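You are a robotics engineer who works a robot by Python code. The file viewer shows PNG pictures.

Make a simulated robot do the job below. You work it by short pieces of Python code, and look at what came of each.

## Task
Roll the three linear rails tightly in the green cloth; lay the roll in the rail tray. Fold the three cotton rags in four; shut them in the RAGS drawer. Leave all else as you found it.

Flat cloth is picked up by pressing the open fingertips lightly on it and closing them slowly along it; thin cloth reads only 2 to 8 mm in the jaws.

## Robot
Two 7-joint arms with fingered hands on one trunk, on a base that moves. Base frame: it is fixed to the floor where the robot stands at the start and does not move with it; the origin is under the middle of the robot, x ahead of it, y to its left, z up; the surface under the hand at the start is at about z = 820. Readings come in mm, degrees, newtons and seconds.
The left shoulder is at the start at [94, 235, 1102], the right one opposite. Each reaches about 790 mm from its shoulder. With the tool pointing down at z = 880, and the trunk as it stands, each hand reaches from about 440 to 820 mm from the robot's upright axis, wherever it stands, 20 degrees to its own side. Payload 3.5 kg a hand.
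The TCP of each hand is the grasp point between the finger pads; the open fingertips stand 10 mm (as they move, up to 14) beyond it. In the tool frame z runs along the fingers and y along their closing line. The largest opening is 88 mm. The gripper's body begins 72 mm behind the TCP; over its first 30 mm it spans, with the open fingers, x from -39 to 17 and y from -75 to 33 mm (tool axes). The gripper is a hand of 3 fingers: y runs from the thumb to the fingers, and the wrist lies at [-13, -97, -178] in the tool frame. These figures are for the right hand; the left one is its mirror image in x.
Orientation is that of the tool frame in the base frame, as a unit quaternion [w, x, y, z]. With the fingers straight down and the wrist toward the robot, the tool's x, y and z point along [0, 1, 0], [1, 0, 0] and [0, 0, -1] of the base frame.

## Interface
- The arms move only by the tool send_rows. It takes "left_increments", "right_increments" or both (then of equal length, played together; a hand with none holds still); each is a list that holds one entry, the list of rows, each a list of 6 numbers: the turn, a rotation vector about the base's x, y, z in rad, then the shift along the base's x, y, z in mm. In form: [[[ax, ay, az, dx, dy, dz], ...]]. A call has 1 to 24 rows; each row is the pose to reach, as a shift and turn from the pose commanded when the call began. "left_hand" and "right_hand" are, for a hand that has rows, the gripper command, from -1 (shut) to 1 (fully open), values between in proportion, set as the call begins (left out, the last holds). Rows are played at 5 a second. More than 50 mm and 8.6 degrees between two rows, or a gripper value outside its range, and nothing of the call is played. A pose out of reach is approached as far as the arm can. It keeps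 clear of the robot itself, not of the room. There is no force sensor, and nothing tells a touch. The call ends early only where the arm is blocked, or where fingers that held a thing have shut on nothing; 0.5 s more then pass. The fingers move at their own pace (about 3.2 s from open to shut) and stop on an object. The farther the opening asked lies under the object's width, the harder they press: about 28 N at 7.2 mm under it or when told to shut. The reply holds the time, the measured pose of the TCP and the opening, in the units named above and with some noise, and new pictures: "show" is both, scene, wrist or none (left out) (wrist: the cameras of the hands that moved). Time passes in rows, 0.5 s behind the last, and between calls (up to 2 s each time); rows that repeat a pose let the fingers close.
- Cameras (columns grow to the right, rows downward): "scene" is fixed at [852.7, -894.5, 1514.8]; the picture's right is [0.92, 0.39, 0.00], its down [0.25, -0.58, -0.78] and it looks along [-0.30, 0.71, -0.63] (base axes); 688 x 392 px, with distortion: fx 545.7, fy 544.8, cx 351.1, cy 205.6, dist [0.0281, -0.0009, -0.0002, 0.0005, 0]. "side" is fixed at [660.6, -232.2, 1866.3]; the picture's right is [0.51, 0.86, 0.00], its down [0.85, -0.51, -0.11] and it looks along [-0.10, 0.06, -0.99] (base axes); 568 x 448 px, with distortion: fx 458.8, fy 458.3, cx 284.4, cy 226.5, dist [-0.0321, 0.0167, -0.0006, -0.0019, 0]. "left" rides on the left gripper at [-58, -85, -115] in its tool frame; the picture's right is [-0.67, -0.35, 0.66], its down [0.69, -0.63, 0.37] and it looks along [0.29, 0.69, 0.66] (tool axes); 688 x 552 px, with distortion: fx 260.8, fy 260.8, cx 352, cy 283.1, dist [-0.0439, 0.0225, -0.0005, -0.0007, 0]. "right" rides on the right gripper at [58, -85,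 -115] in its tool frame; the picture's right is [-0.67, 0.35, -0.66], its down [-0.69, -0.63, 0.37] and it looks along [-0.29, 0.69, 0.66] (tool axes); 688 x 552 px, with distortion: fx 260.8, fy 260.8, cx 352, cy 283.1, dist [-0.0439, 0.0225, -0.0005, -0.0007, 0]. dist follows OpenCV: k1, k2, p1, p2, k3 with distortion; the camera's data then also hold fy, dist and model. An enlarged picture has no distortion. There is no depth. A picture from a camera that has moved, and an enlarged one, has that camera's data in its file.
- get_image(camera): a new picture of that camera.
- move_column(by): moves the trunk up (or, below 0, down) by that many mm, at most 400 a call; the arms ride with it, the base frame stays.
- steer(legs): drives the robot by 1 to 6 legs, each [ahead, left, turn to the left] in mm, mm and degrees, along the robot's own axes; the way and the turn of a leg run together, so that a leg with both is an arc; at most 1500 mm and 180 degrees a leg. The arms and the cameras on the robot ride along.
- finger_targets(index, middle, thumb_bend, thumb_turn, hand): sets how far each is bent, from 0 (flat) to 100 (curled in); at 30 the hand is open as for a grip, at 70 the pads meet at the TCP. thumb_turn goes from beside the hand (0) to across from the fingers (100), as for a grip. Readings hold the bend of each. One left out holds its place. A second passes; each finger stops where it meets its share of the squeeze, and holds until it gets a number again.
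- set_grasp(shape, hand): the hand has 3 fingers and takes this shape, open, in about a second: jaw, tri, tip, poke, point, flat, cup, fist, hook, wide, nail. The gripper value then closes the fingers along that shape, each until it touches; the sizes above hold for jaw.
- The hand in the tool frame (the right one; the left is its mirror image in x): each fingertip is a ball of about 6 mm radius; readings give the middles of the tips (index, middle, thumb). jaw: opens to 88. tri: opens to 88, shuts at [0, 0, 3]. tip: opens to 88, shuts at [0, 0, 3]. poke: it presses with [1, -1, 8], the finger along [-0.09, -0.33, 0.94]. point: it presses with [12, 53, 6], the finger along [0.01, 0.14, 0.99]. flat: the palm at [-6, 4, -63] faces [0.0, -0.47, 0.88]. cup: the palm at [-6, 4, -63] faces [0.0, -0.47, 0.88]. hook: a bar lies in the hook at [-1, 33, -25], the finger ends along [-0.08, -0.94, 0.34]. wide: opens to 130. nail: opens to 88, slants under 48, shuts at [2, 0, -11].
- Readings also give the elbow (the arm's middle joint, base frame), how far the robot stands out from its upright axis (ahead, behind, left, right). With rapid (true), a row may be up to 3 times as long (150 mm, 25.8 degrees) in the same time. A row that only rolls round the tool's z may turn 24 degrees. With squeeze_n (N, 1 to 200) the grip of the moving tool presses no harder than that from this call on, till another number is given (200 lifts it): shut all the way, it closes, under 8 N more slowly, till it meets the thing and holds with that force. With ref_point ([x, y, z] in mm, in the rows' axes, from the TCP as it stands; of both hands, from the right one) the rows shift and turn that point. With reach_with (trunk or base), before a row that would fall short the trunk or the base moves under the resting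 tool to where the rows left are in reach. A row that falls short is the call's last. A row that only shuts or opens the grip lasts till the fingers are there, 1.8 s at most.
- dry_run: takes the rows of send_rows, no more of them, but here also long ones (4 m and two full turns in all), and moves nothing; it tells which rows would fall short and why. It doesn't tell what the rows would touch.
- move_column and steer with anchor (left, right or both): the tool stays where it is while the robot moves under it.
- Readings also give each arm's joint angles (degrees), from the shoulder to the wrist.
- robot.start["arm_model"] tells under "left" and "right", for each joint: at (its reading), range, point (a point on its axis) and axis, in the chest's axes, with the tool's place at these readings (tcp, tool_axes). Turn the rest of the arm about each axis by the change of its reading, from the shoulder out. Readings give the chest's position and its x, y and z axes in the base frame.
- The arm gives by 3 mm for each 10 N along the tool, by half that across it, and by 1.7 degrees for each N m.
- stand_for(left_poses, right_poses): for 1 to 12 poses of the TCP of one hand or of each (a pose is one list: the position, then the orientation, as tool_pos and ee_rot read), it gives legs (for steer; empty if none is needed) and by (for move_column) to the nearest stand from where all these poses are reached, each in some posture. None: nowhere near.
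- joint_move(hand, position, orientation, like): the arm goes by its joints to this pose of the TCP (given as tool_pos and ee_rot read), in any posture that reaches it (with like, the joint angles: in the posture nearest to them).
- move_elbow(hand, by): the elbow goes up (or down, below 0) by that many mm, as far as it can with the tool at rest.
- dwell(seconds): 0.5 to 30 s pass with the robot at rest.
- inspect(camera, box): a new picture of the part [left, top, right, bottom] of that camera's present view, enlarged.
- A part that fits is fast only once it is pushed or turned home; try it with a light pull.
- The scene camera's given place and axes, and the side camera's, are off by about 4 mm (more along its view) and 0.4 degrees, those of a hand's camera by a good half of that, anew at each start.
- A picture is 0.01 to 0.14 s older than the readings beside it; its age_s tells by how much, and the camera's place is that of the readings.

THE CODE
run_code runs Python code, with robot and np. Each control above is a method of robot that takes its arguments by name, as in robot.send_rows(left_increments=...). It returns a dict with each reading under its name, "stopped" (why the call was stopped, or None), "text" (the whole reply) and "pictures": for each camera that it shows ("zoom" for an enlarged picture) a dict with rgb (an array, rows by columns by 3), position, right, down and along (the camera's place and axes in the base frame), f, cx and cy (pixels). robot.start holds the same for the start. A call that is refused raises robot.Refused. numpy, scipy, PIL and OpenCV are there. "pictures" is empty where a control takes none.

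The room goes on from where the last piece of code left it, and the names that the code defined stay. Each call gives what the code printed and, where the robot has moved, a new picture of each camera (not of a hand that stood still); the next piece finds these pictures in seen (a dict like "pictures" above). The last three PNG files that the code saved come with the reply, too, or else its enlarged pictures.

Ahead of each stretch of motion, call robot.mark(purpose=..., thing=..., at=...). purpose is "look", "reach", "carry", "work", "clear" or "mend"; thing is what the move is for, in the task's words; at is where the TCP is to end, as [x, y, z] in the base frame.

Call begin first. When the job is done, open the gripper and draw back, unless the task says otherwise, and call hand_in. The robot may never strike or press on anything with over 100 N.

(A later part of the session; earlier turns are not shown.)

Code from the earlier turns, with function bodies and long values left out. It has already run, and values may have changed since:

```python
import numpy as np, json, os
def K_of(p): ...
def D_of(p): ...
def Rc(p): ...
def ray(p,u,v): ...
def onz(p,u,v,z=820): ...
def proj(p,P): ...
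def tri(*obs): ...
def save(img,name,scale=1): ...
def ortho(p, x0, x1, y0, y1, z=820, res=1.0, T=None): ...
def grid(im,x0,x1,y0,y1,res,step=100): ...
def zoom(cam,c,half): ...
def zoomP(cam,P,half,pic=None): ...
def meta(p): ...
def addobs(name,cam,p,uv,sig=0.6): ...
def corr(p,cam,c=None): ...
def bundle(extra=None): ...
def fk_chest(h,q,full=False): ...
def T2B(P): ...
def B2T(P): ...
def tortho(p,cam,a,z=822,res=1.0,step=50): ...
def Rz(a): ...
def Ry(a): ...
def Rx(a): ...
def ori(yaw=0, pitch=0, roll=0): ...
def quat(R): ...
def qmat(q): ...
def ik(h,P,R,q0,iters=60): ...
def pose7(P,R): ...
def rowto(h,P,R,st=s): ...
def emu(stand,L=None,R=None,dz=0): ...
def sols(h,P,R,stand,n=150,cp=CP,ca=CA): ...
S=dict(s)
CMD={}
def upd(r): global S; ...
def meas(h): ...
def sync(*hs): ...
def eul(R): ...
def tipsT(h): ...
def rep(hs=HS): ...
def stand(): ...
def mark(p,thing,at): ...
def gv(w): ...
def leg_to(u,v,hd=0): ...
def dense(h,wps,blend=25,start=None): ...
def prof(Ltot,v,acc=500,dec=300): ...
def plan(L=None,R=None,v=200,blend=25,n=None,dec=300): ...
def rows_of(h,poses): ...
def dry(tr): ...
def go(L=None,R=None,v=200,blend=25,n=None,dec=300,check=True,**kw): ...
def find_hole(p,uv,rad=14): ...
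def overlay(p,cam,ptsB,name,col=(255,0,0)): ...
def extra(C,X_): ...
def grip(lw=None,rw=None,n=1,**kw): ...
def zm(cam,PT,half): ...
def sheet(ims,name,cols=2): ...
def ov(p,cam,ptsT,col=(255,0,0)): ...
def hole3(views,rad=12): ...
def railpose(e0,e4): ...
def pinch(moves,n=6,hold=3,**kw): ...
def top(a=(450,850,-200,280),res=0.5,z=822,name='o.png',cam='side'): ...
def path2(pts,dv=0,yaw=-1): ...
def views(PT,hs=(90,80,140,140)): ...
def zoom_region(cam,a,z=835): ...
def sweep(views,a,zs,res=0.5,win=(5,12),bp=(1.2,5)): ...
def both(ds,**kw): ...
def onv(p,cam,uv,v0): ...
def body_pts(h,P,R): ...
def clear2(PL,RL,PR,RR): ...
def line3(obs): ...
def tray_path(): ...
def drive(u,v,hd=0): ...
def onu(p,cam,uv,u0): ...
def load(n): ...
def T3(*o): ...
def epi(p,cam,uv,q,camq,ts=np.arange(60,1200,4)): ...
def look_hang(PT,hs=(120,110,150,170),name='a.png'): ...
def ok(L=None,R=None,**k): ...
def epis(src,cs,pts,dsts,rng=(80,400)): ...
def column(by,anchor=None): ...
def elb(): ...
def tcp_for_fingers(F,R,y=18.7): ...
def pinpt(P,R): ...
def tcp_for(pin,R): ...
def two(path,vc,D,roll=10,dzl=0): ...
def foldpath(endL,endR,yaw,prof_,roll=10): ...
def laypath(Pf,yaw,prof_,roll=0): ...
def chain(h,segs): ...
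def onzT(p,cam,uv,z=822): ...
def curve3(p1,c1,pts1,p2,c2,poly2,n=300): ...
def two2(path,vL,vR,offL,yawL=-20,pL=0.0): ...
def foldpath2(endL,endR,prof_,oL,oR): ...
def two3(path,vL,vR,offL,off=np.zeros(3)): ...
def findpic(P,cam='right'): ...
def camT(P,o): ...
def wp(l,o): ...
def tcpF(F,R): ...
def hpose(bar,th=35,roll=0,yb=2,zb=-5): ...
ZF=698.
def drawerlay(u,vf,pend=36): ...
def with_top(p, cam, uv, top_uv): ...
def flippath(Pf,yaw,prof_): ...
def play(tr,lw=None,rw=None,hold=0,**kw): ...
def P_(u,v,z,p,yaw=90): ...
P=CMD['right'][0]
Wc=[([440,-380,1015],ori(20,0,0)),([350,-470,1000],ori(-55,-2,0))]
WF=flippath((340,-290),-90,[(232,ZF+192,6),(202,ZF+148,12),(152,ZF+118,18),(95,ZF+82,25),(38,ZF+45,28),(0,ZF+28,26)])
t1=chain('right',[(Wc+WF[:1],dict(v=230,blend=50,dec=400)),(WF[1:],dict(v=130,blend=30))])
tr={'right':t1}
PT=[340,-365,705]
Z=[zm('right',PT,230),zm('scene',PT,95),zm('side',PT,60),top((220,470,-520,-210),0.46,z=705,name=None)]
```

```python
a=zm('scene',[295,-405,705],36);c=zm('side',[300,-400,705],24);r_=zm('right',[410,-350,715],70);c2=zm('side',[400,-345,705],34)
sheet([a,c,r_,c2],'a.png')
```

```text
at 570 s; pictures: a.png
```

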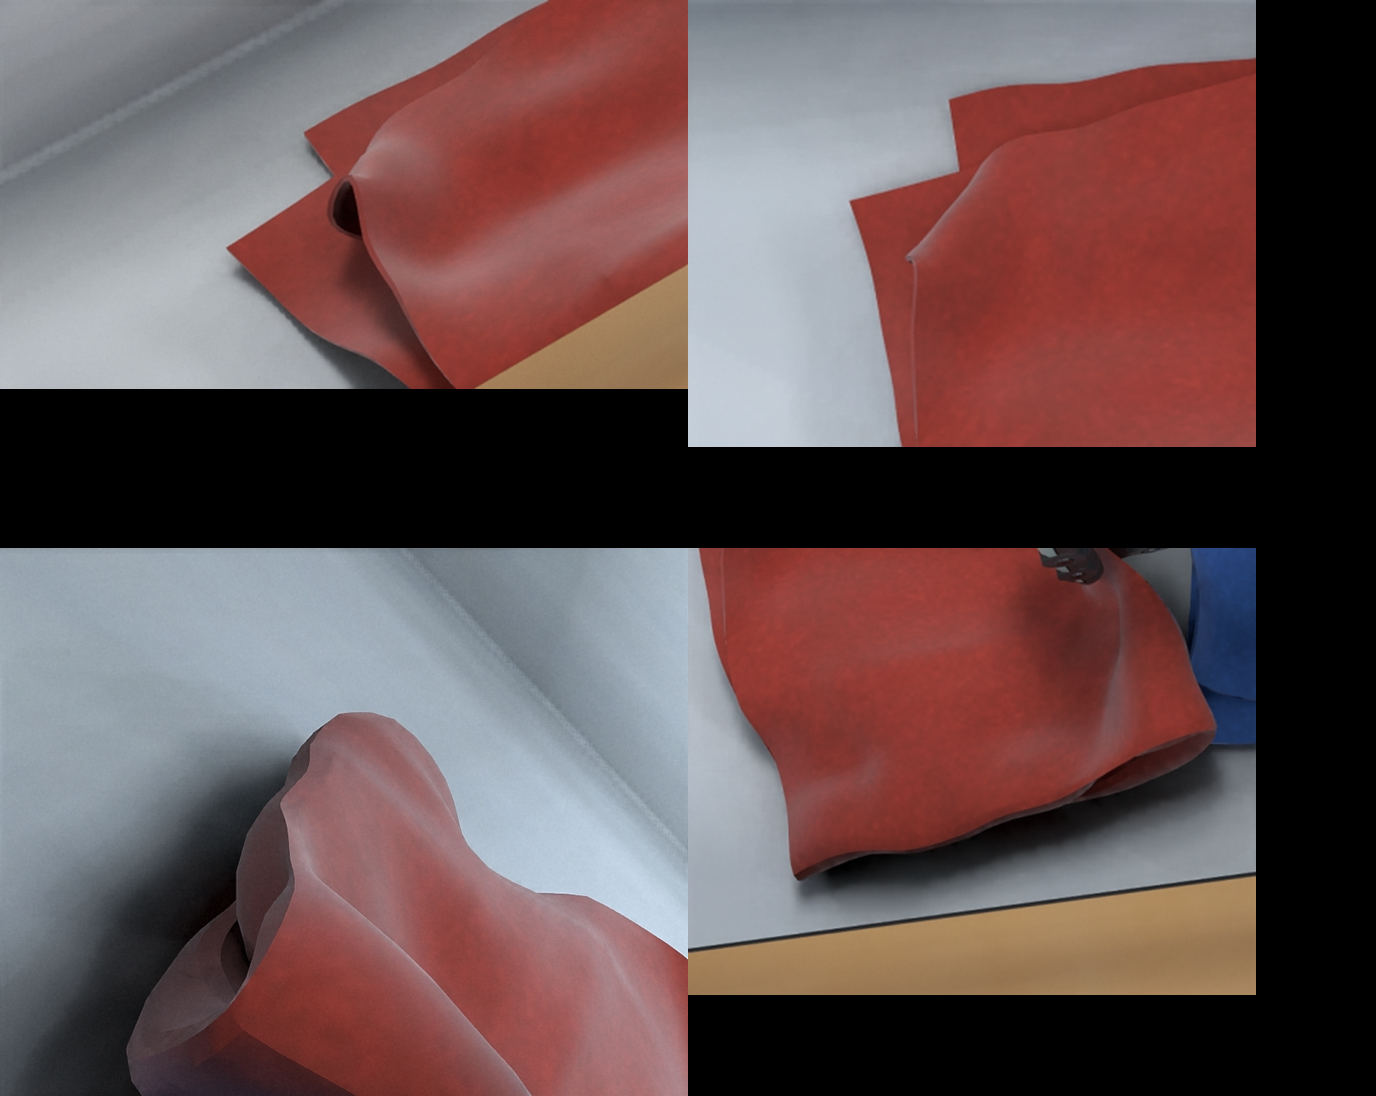

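```python
print('tube end',T3((c2,'side',(111,329)),(r_,'right',(330,172))))
print('tube kink',T3((c2,'side',(385,252)),(r_,'right',(246,430))),T3((c2,'side',(520,192)),(r_,'right',(128,500))))
print('corner A',T3((a,'scene',(227,248)),(c,'side',(162,201))))
print('corner B',T3((a,'scene',(304,132)),(c,'side',(261,100))))
print('dog ear',T3((a,'scene',(350,176)),(c,'side',(222,258))))
E=curve3(r_,'right',[(312,190),(283,250),(292,300),(296,345),(275,390)],c2,'side',[(111,329),(160,305),(230,298),(290,277),(340,262),(385,250),(420,220),(520,185)])
p=robot.inspect(camera='right',box=[190,190,330,330])['pictures']['zoom']
save((255*(p['rgb']/255.)**0.45).astype(np.uint8),'a.png')
```

```text
tube end (array([ 427.1, -400.7,  707.2]), array([1.4, 1.4]))
tube kink (array([ 407.6, -317. ,  701.2]), array([3.9, 3.9])) (array([ 404.3, -266.4,  719.3]), array([1.4, 1.4]))
corner A (array([ 289.6, -427.9,  704.4]), array([0.4, 0.4]))
corner B (array([ 269.1, -404.4,  703. ]), array([0.4, 0.4]))
dog ear (array([ 313.1, -405.6,  728.6]), array([1.1, 1.1]))
   (312, 190) [265. 286.] [ 422.2 -347.3  722.3] 0.0
   (283, 250) [404. 234.] [ 414.5 -299.6  733.2] 0.0
   (292, 300) [118. 326.] [ 417.8 -410.3  677.4] 0.0
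   (296, 345) [160. 305.] [ 411.7 -396.7  676.9] 1.2
   (275, 390) [160. 305.] [ 408.5 -401.6  663.8] 1.2
at 570 s; pictures: a.png
```

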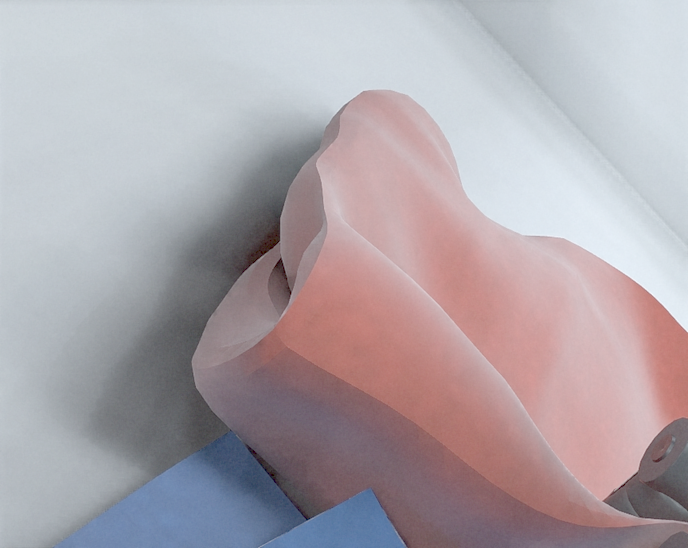

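```python
a=zm('scene',[650,-95,830],40);c=zm('side',[650,-95,830],26);o=top((480,720,-180,60),0.44,name=None)
sheet([a,c,o],'a.png')
```

```text
at 570 s; pictures: a.png
```

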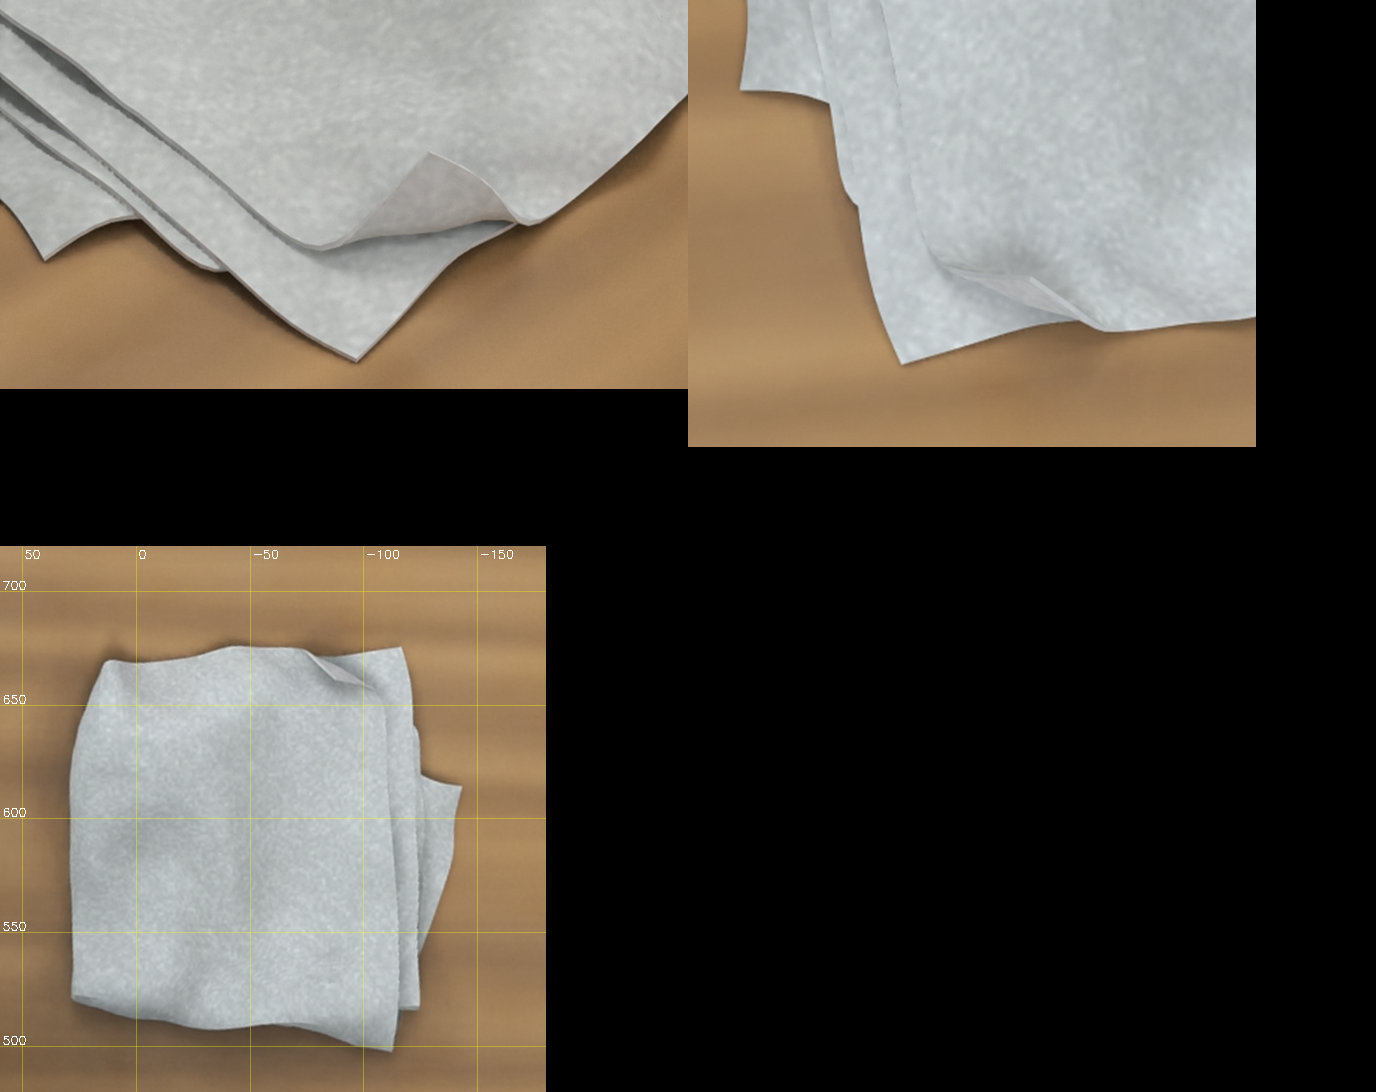

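```python
a=zm('scene',[665,-45,830],52);c=zm('side',[650,-48,830],36)
g=(255*(a['rgb']/255.)**0.6).astype(np.uint8)
sheet([g,c],'a.png')
```

```text
at 570 s; pictures: a.png
```

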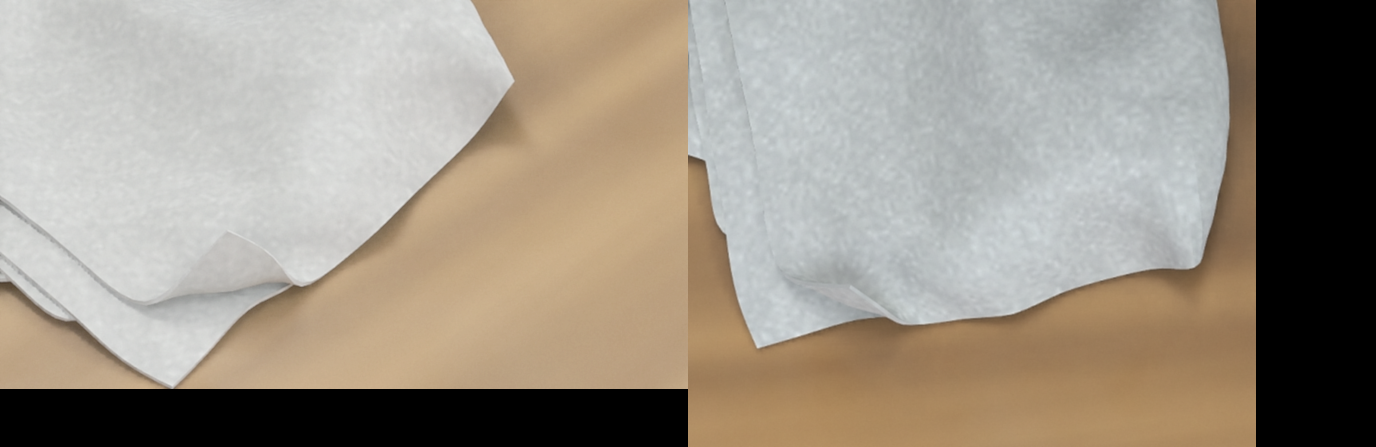

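```python
poly=[(200,317),(222,324),(270,320),(325,314),(365,295),(420,278),(470,268),(505,268),(513,262)]
E=curve3(a,'scene',[(305,286),(335,266),(370,236),(410,198),(450,160),(485,122),(512,82)],c,'side',poly)
print('dog tip',T3((a,'scene',(229,232)),(c,'side',(163,286))),'inner corner',T3((a,'scene',(173,386)),(c,'side',(70,347))))
```

```text
(305, 286) [228. 324.] [675.2 -69.5 822.8] 0.0
   (335, 266) [263. 321.] [675.8 -59.3 823.2] 0.0
   (370, 236) [304. 316.] [676.3 -47.  825.7] 0.0
   (410, 198) [367. 294.] [672.4 -28.3 823.4] 0.0
   (450, 160) [427. 277.] [669.7 -10.5 823.1] 0.0
   (485, 122) [474. 268.] [669.2   3.4 827.4] 0.0
   (512, 82) [503. 268.] [670.6  12.1 837.7] 0.0
dog tip (array([662.7, -84.1, 844.5]), array([0., 0.])) inner corner (array([ 675.7, -115.9,  821.6]), array([0., 0.]))
at 570 s; pictures: none, as the robot has not moved
```

```python
P,R=CMD['right']
RLg=ori(-100,-36,0)
Lw=[([640,230,980],ori(-50,-18,0)),([668,80,885],RLg)]
print(ok(L=Lw+[([662,10,842],RLg),([655,10,915],ori(-100,-55,0))]))
W1=[(P+[0,24,9],R),(P+[0,30,60],ori(-88,-20,0))]
W2=[([360,-270,870],ori(-70,-10,0)),([560,-200,910],ori(-20,15,10)),([720,-105,905],ori(0,38,20))]
print(ok(R=W1+W2+[([662,-50,858],ori(0,40,28))]))
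for pr,rl in ((40,28),(30,28),(40,15)):
    print(pr,rl,round(clear2(np.array([655,10,910.]),ori(-100,-55,0),np.array([660,-50,862.]),ori(0,pr,rl))))
```

```text
True
False
40 28 62
30 28 60
40 15 55
at 570 s; pictures: scene, side
```

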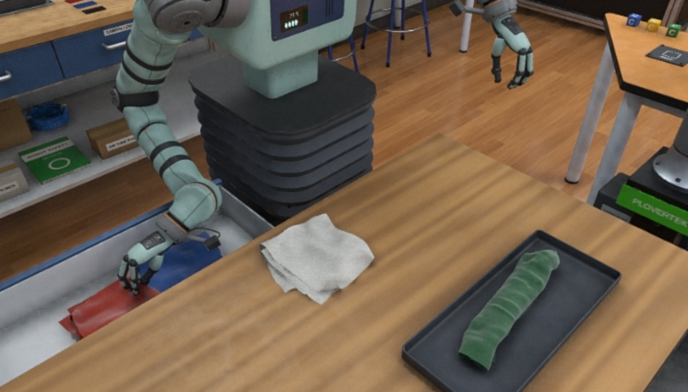

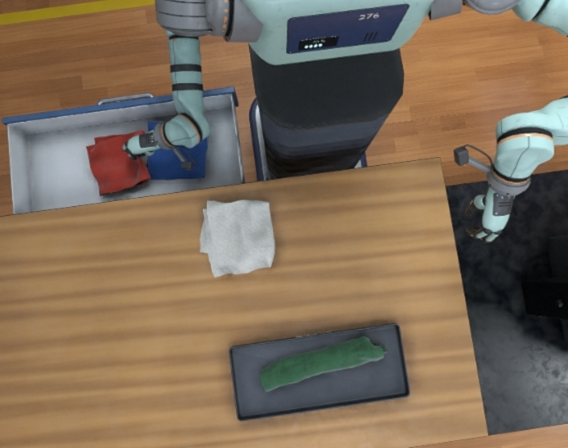

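```python
dry(plan(R=W1+W2+[([662,-50,858],ori(0,40,28))],v=300))
W1=[(P+[0,24,9],R),(P+[0,26,55],ori(-88,-18,0))]
for W2 in ([([365,-310,850],ori(-60,-4,5)),([560,-240,905],ori(-20,15,12)),([720,-105,905],ori(0,38,20))],
           [([360,-340,855],ori(-55,0,10)),([540,-290,905],ori(-15,15,15)),([720,-105,905],ori(0,38,20))]):
    dry(plan(R=W1+W2+[([662,-50,858],ori(0,40,28))],v=300))
```

```text
dry(17 rows): right hand would fall short: row 5, 6, 7, 8, 9, 10 (row 5: joint 4 at its end (1 is at the shoulder); short by 32.0 mm and 9.0 degrees; another posture of the arm reaches the last pose; with reach_with the robot looks for a place from which the rows are in reach)
dry(17 rows): every row is in reach
dry(19 rows): every row is in reach
at 570 s; pictures: scene, side
```

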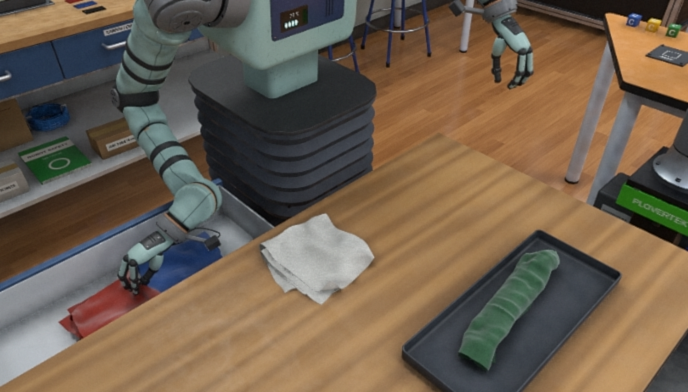

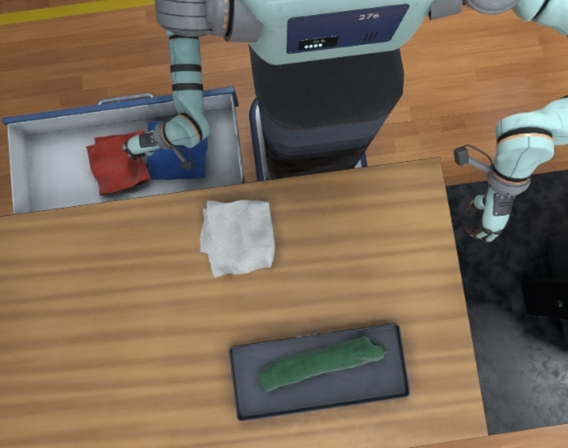

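```python
W2=[([365,-310,850],ori(-60,-4,5)),([520,-270,905],ori(-28,10,10)),([570,-240,915],ori(-18,16,12))]
mark('clear','red cotton rag',W1[-1][0])
grip(rw=22,n=3)
play({'right':chain('right',[(W1,dict(v=80,blend=10,dec=3000))])})
mark('mend','grey cotton rag',[662,10,842])
go(Lw,W2,v=200,blend=50,lw=26,rw=30);elb()
Z=[zm('left',[655,12,835],110),zm('scene',[655,5,835],50),zm('side',[655,5,835],30),top((220,470,-520,-210),0.46,z=705,name=None)];sheet(Z,'a.png')
```

```text
right joints allow a turn about the tool's z of: [40.0, -160.0]
R t=571.1 [ 340.  -293.8  729.6] ypr [-90.2 -26.7   0. ] dev [ 0.  -2.  -0.6] w 24.8 bend [60.0, 60.0, 58.0, 100.0] q [-37  12  -1 113 -26 -92 132]
right joints allow a turn about the tool's z of: [40.0, -300.0]
R t=572.6 [ 339.7 -267.3  785.5] ypr [-87.8 -18.6   0. ] dev [-0.3 -1.5  0.3] w 24.8 bend [60.0, 60.0, 58.0, 100.0] q [-43  13   0 130 -12 -98 123]
dry(17 rows): every row is in reach
left joints allow a turn about the tool's z of: [60.0, -40.0]
right joints allow a turn about the tool's z of: [90.0, 0.0]
L t=577.1 [669.2  79.6 884.2] ypr [-99.9 -35.9   0.2] dev [ 1.2 -0.4 -0.8] w 26.6 bend [58.0, 58.0, 57.0, 100.0] q [  92   18 -126   66   37   55   23]
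R t=577.1 [ 569.3 -241.8  914.3] ypr [-17.9  15.5  11.8] dev [-0.7 -1.8 -0.7] w 31.8 bend [56.0, 56.0, 55.0, 100.0] q [-39 113   8 117  87 -30  68]
elbows [[578.0, 410.0, 1180.0], [298.0, -329.0, 1298.0]]
at 577 s; pictures: scene, right, left, side, a.png
```

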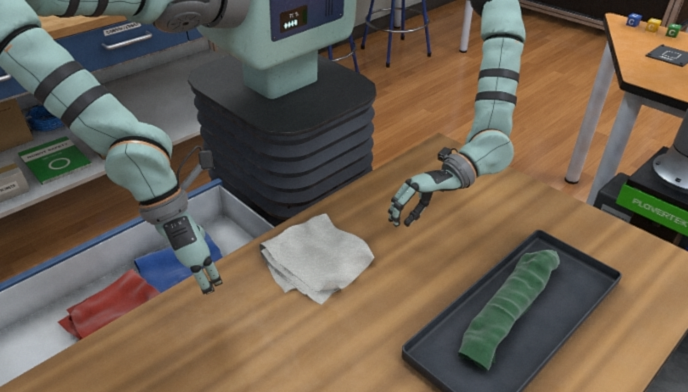

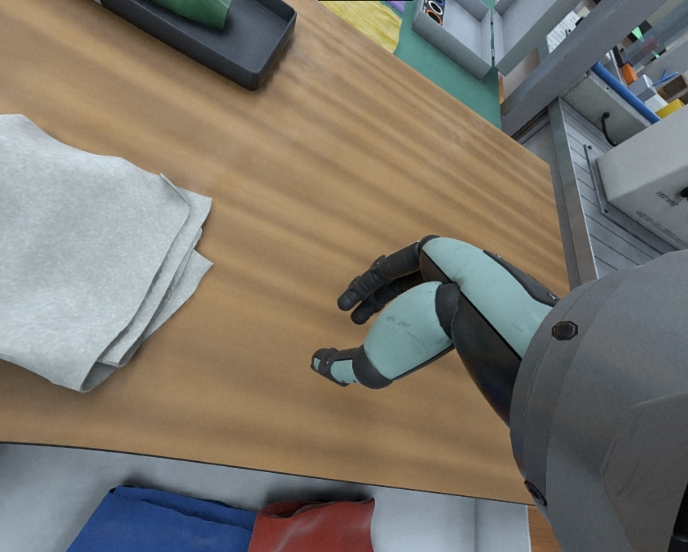

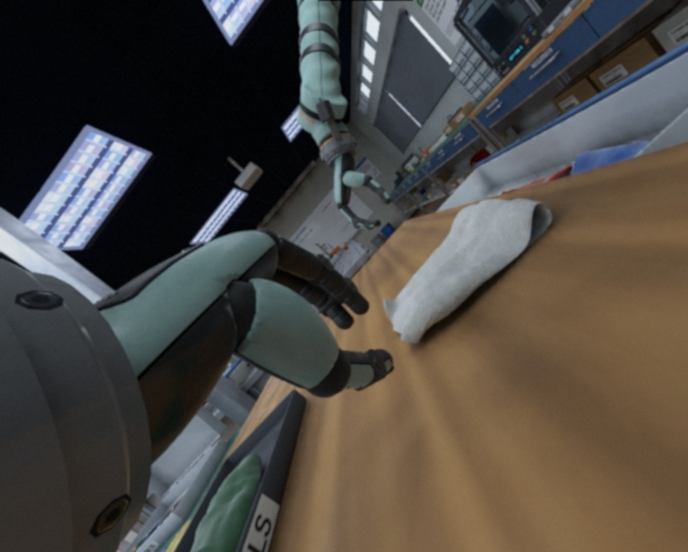

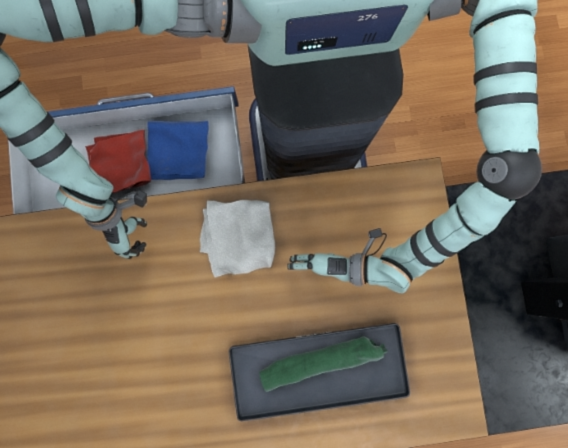

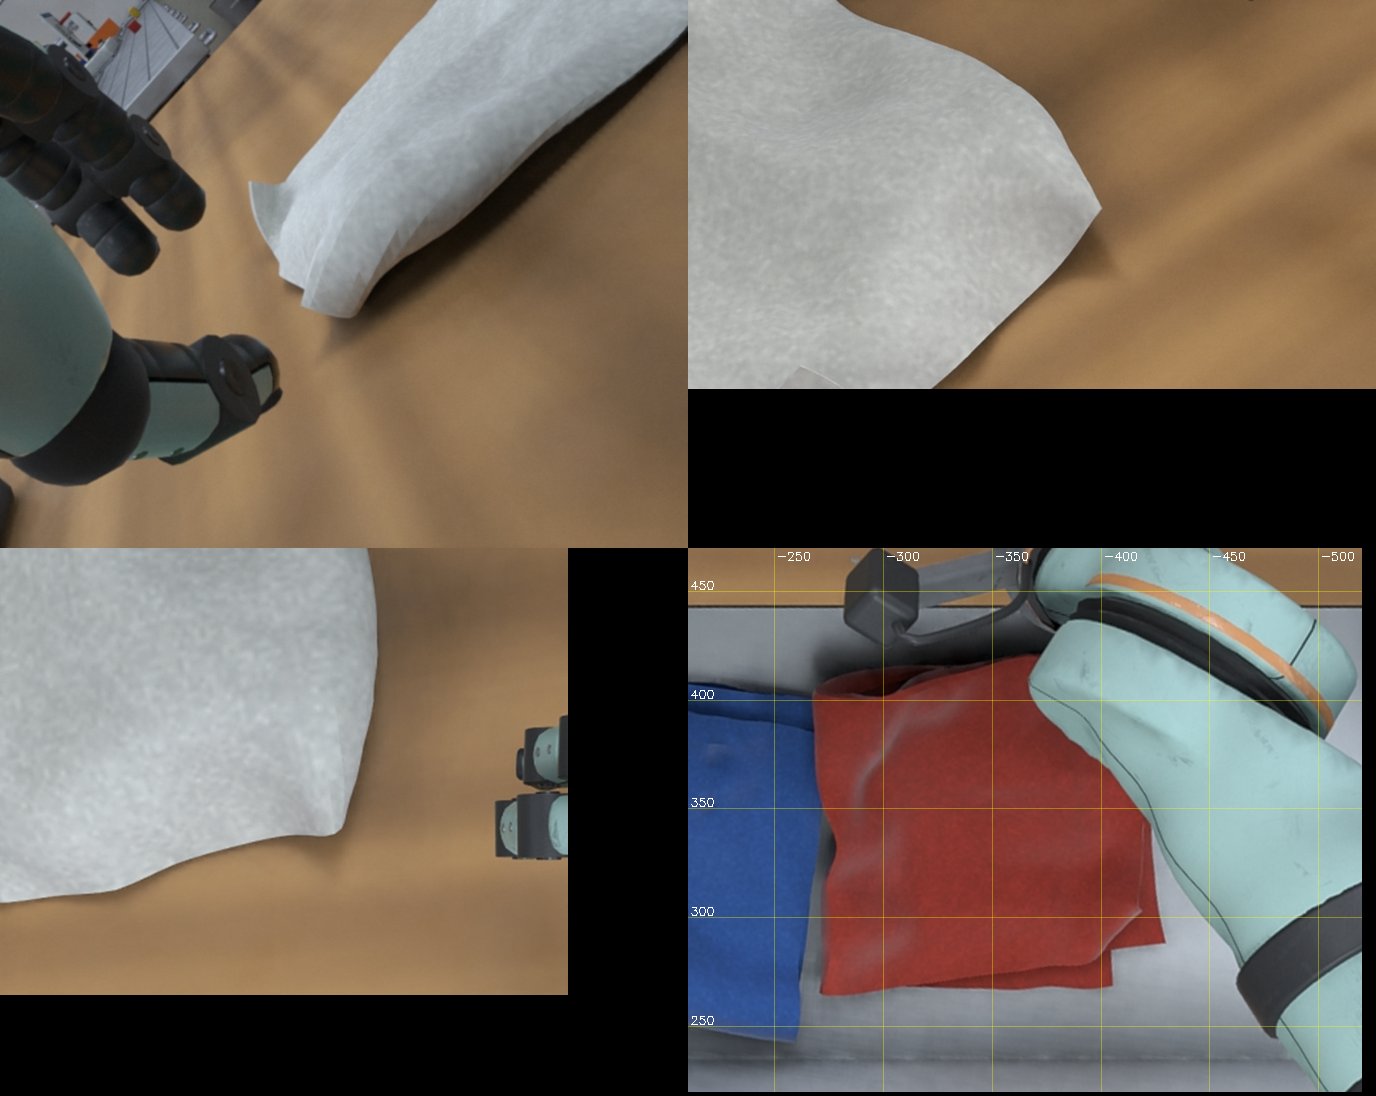

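```python
RLg=ori(-104,-3,0)
Pg=np.array([656,10,830.4])
mark('mend','grey cotton rag',Pg)
go(L=[([660,22,872],ori(-103,-12,0)),(Pg+[0,0,22],RLg),(Pg,RLg)],v=120,blend=12,dec=200,lw=29,hold=1)
print(tipsT('left').round(1))
pinch({'left':10*RLg[:,1]*[1,1,0]},n=6,hold=2)
print(S['left_fingertips'],tipsT('left').round(1))
Z=[zm('left',[655,0,835],150),zm('scene',[655,-15,835],60),zm('right',[655,-20,835],110),zm('right',[410,-350,715],90)];sheet(Z,'a.png')
```

```text
dry(11 rows): every row is in reach
left joints allow a turn about the tool's z of: [10.0, -50.0]
L t=579.6 [656.5   8.5 831.8] ypr [-103.9   -3.2    0.1] dev [ 0.5 -1.5  1.4] w 29.7 bend [57.0, 57.0, 56.0, 100.0] q [ 100   -6 -133   47    7   41   73]
[[646.  -10.8 830.2]
 [661.6 -13.7 829.5]
 [661.4  28.3 828.4]]
left joints allow a turn about the tool's z of: [10.0, -30.0]
L t=581.7 [655.9  -0.8 832. ] ypr [-103.8   -3.1    0.2] dev [ 2.3 -1.1  1.6] w 0.0 bend [70.0, 71.0, 70.0, 100.0] q [  96   -6 -124   44  -10   41   82]
[[-5.8, 8.0, 2.4], [9.9, 2.3, 4.5], [0.5, -5.6, 3.0]] [[648.3  -7.3 830. ]
 [664.9  -5.6 827.7]
 [657.7   4.4 828.7]]
at 582 s; pictures: scene, left, side, a.png
```

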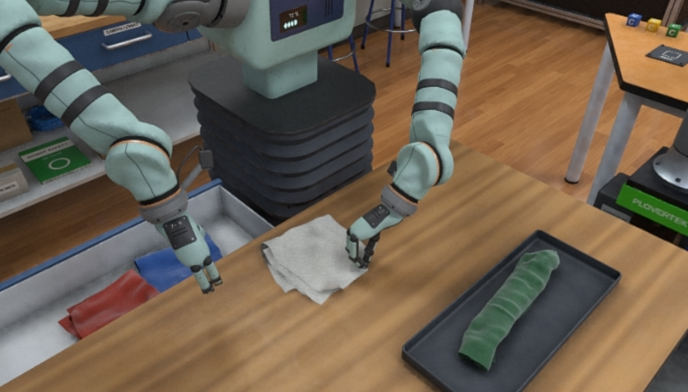

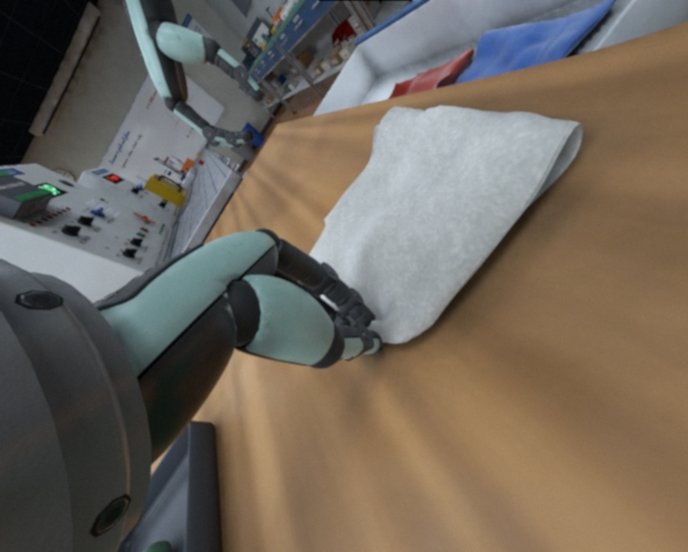

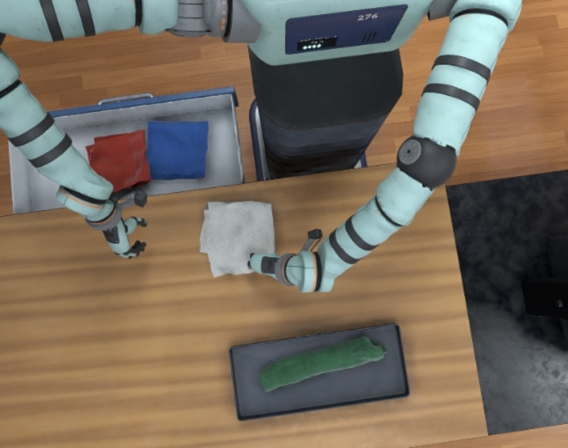

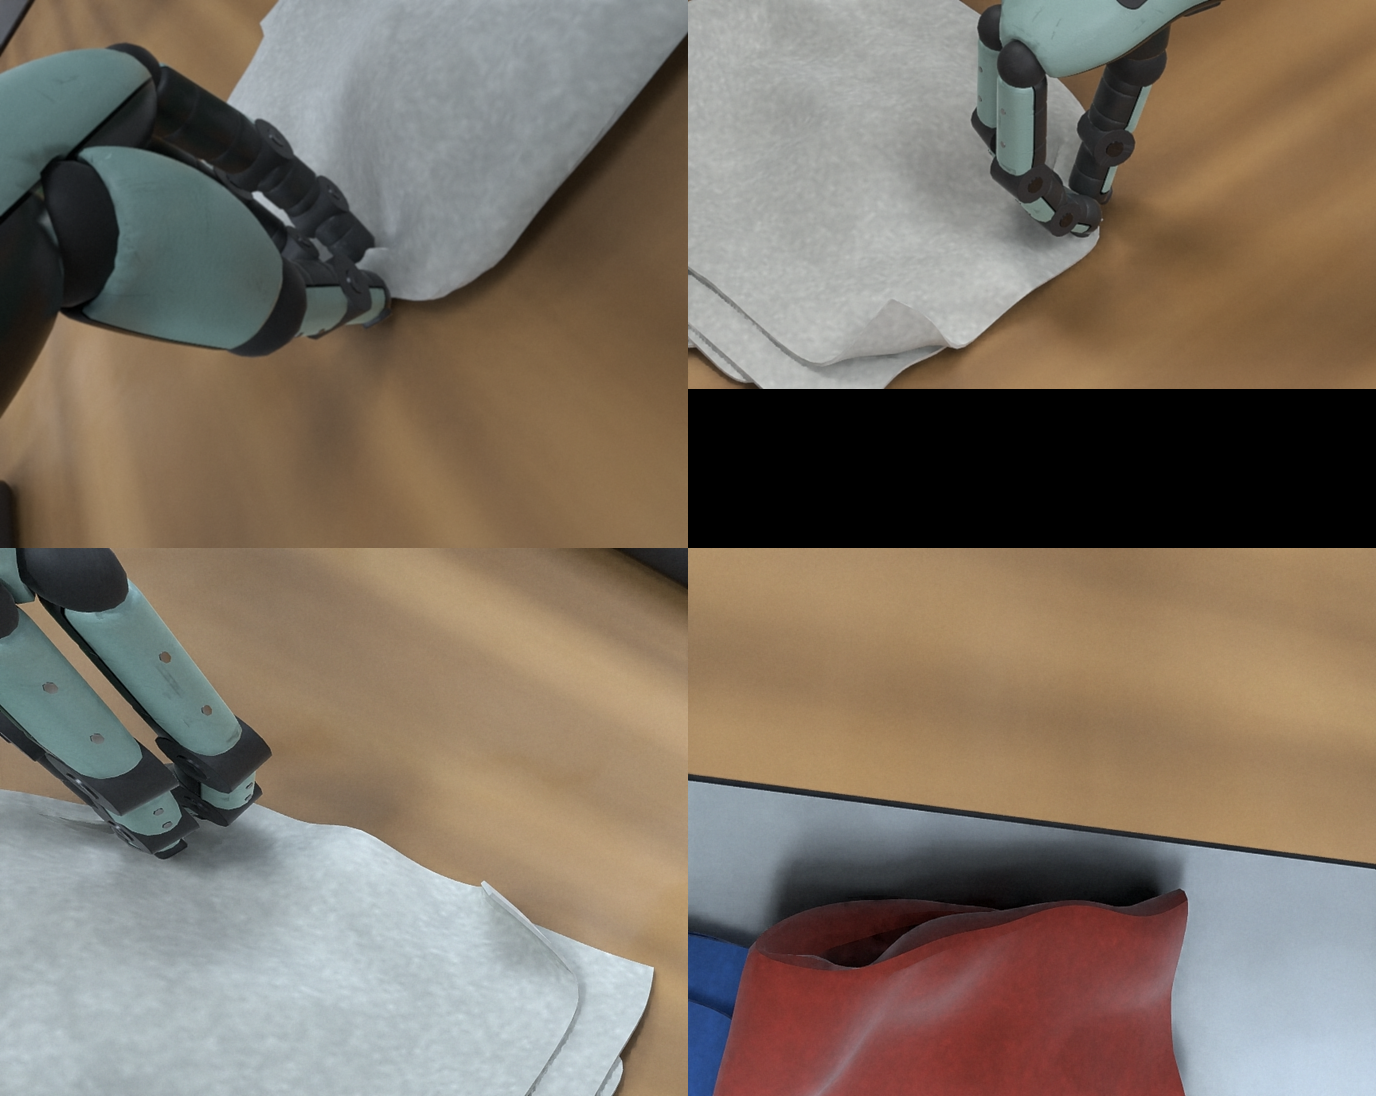

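```python
P=CMD['left'][0]
go(L=[(P+[0,0,20],ori(-103,-10,0)),([646,-2,902],ori(-100,-45,0))],v=90,blend=10,hold=1);elb()
print(S['left_fingertips'])
Z=[zm('left',[650,-30,865],170),zm('scene',[650,-45,860],75),zm('right',[650,-45,860],150),zm('side',[630,-45,860],50)];sheet(Z,'a.png')
```

```text
dry(14 rows): every row is in reach
left joints allow a turn about the tool's z of: [40.0, -150.0]
L t=585.0 [647.   -2.5 901.7] ypr [-99.8 -45.2   0.2] dev [ 1.  -0.5 -0.3] w 0.0 bend [71.0, 72.0, 70.0, 100.0] q [ 71  13 -87  59  -9  44  50]
elbows [[549.0, 409.0, 1080.0], [299.0, -329.0, 1298.0]]
[[-5.3, 4.0, 2.3], [9.9, -1.0, 1.7], [1.0, 1.5, 1.5]]
at 585 s; pictures: scene, left, side, a.png
```

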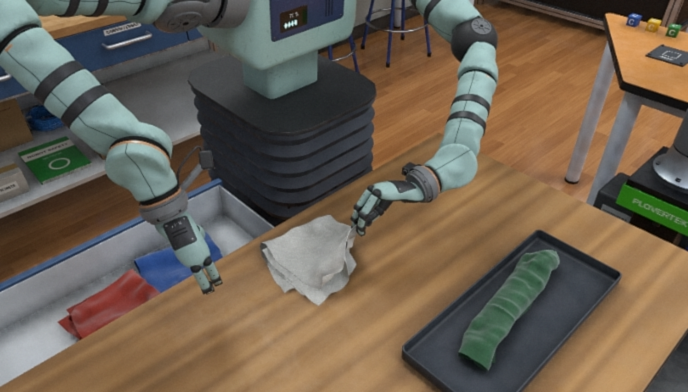

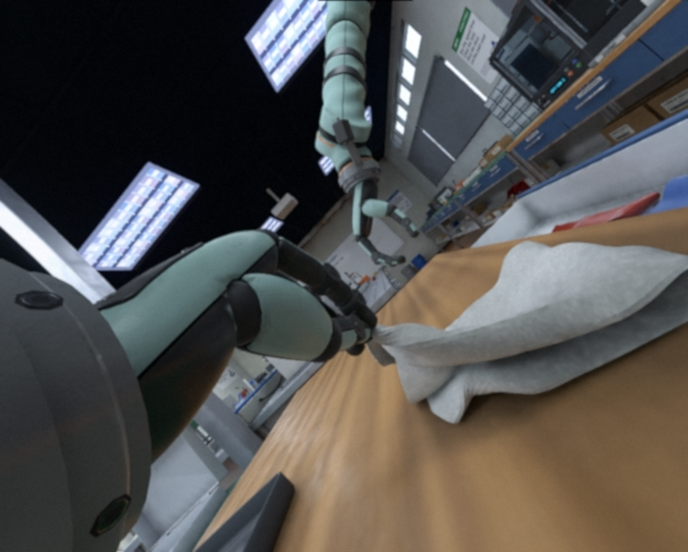

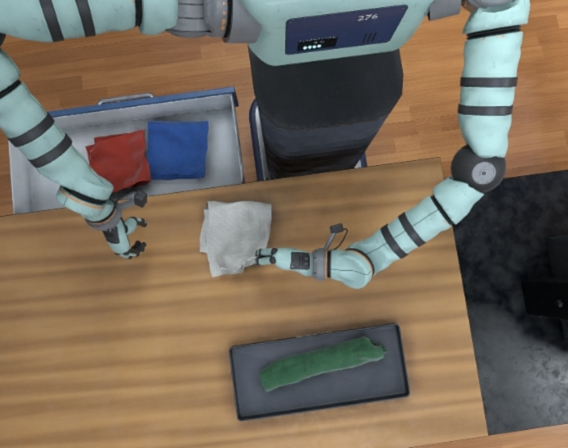

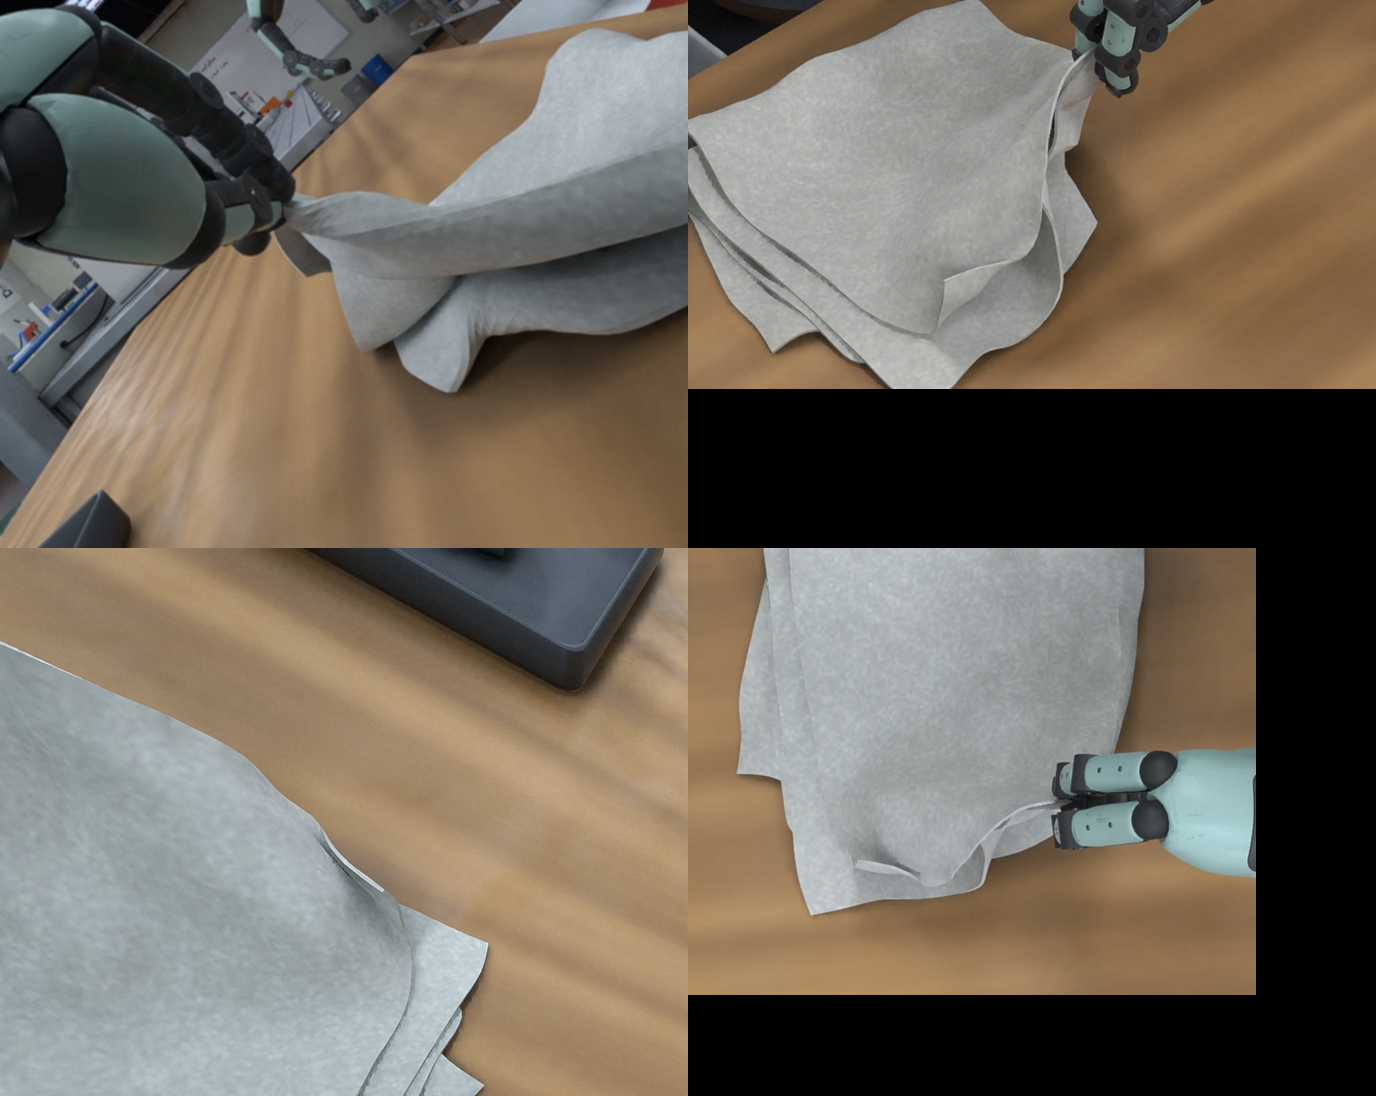

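```python
a=zm('scene',[652,-40,868],42);c=zm('side',[652,-45,868],28);sheet([a,c],'a.png')
```

```text
at 585 s; pictures: a.png
```

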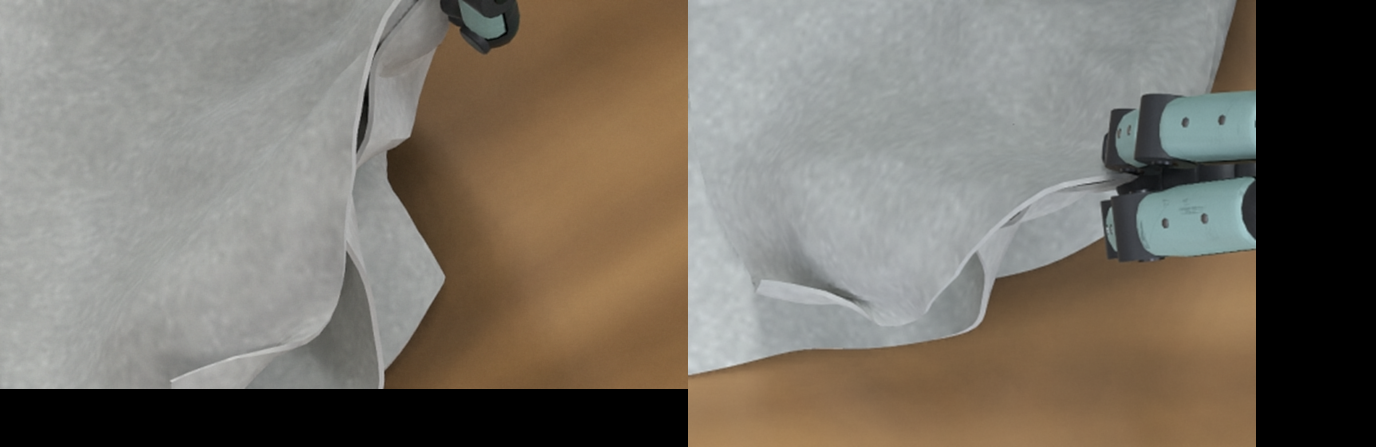

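```python
print('outer');Eo=curve3(a,'scene',[(392,8),(372,48),(360,105),(355,165),(347,235),(341,290),(322,332),(280,346),(225,362),(172,382)],c,'side',[(440,174),(400,180),(365,187),(335,205),(300,238),(270,270),(245,300),(225,321),(195,324),(160,300),(120,287),(72,281)])
print('inner');Ei=curve3(a,'scene',[(405,15),(378,50),(369,110),(362,152),(349,245),(368,290),(379,345),(382,385)],c,'side',[(440,180),(400,186),(360,195),(335,215),(300,240),(290,252),(297,280),(294,310),(282,331),(240,341),(120,349)])
print('tube end',T3((a,'scene',(410,137)),(c,'side',(330,225))))
print(np.cumsum(np.linalg.norm(np.diff(Eo,axis=0),axis=1)).round(),pinpt(*meas('left')))
```

```text
outer
   (392, 8) [367. 187.] [647.5 -23.8 907.9] 0.0
   (372, 48) [316. 223.] [653.5 -35.3 908.1] 0.0
   (360, 105) [226. 320.] [671.5 -55.8 917.8] 0.0
   (355, 165) [284. 255.] [658.4 -44.9 885.1] 0.0
   (347, 235) [285. 254.] [657.4 -46.4 865.4] 0.0
   (341, 290) [291. 248.] [655.5 -46.6 848. ] 0.0
   (322, 332) [210. 323.] [669.9 -65.4 859.7] 0.0
   (280, 346) [172. 309.] [665.7 -73.4 858.3] 0.1
   (225, 362) [126. 289.] [660.  -83.3 856.5] 0.1
   (172, 382) [ 74. 281.] [656.6 -94.6 856.4] 0.0
inner
   (405, 15) [296. 289.] [667.4 -39.5 928.7] 0.0
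   (378, 50) [292. 260.] [661.  -40.7 915.9] 0.0
   (369, 110) [317. 228.] [653.9 -36.6 892. ] 0.0
   (362, 152) [310. 233.] [654.3 -39.1 882.1] 0.0
   (349, 245) [290. 252.] [657.1 -45.7 861.8] 0.0
   (368, 290) [372. 192.] [644.6 -28.5 827.1] 0.0
   (379, 345) [271. 334.] [674.  -53.2 850.1] 0.0
   (382, 385) [282. 331.] [673.4 -51.9 836.7] 0.0
tube end (array([656.1, -32.1, 883.5]), array([3.6, 3.6]))
[ 13.  42.  79.  99. 116. 143. 152. 163. 175.] [647.023  -2.167 897.103]
at 585 s; pictures: none, as the robot has not moved
```

```python
P,R=CMD['left']
for ang in (-30,-45,-60):
    Rn=Ry(ang)@R
    W=[([610,-2,950],Ry(ang*0.55)@R),([555,-2,978],Rn)]
    print(ang,np.round(eul(Rn)),ok(L=W),[round(clear2(W[-1][0],Rn,np.array([560,-55,945.]),ori(0,pp,rr))) for pp,rr in ((10,45),(10,60))])
print(ok(R=[([580,-130,985],ori(0,10,40)),([560,-55,945],ori(0,10,45))]))
```

```text
-30 [-123.  -33.   36.] True [54, 60]
-45 [-130.  -24.   50.] True [54, 60]
-60 [-134.  -14.   62.] True [54, 60]
True
at 585 s; pictures: scene, side
```

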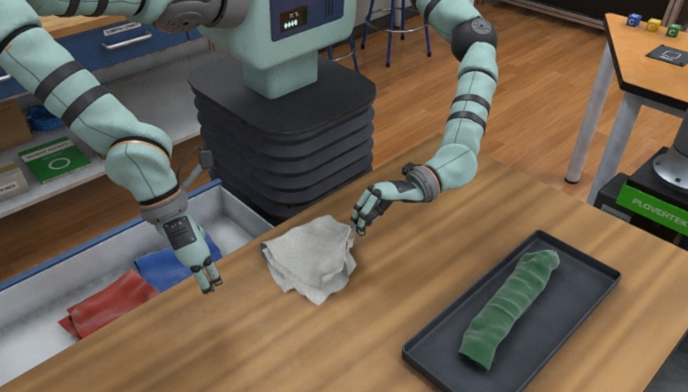

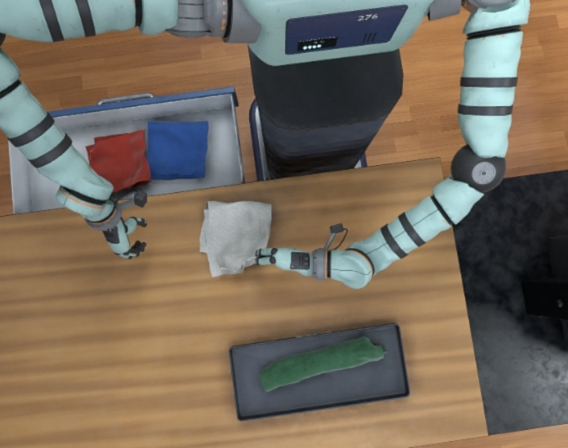

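```python
ang=-55
W=[([612,-4,950],Ry(ang*0.55)@R),([560,-6,980],Ry(ang)@R)]
mark('mend','grey cotton rag',W[-1][0])
go(W,[([575,-160,975],ori(-4,10,42))],v=110,blend=30,hold=2);elb()
print(S['left_fingertips'])
PT=[560,-45,935]
Z=[zm('left',PT,200),zm('scene',PT,80),zm('right',PT,190),zm('side',PT,50)];sheet(Z,'a.png')
```

```text
dry(16 rows): every row is in reach
left joints allow a turn about the tool's z of: [70.0, -80.0]
right joints allow a turn about the tool's z of: [120.0, -80.0]
L t=589.3 [561.   -6.7 979.4] ypr [-132.9  -18.    58. ] dev [ 1.  -0.7 -0.6] w 0.0 bend [71.0, 73.0, 70.0, 100.0] q [ 76  25 -89 108 -16 -14  39]
R t=589.3 [ 574.8 -161.7  974.4] ypr [-4.4  9.8 41.8] dev [-0.2 -1.7 -0.6] w 31.8 bend [56.0, 56.0, 55.0, 100.0] q [-30  86  17 119 121 -41  35]
elbows [[565.0, 462.0, 1122.0], [219.0, -348.0, 1190.0]]
[[-5.8, 5.7, 2.0], [9.9, -2.6, 2.8], [0.7, 5.4, -1.4]]
at 590 s; pictures: scene, right, left, side, a.png
```

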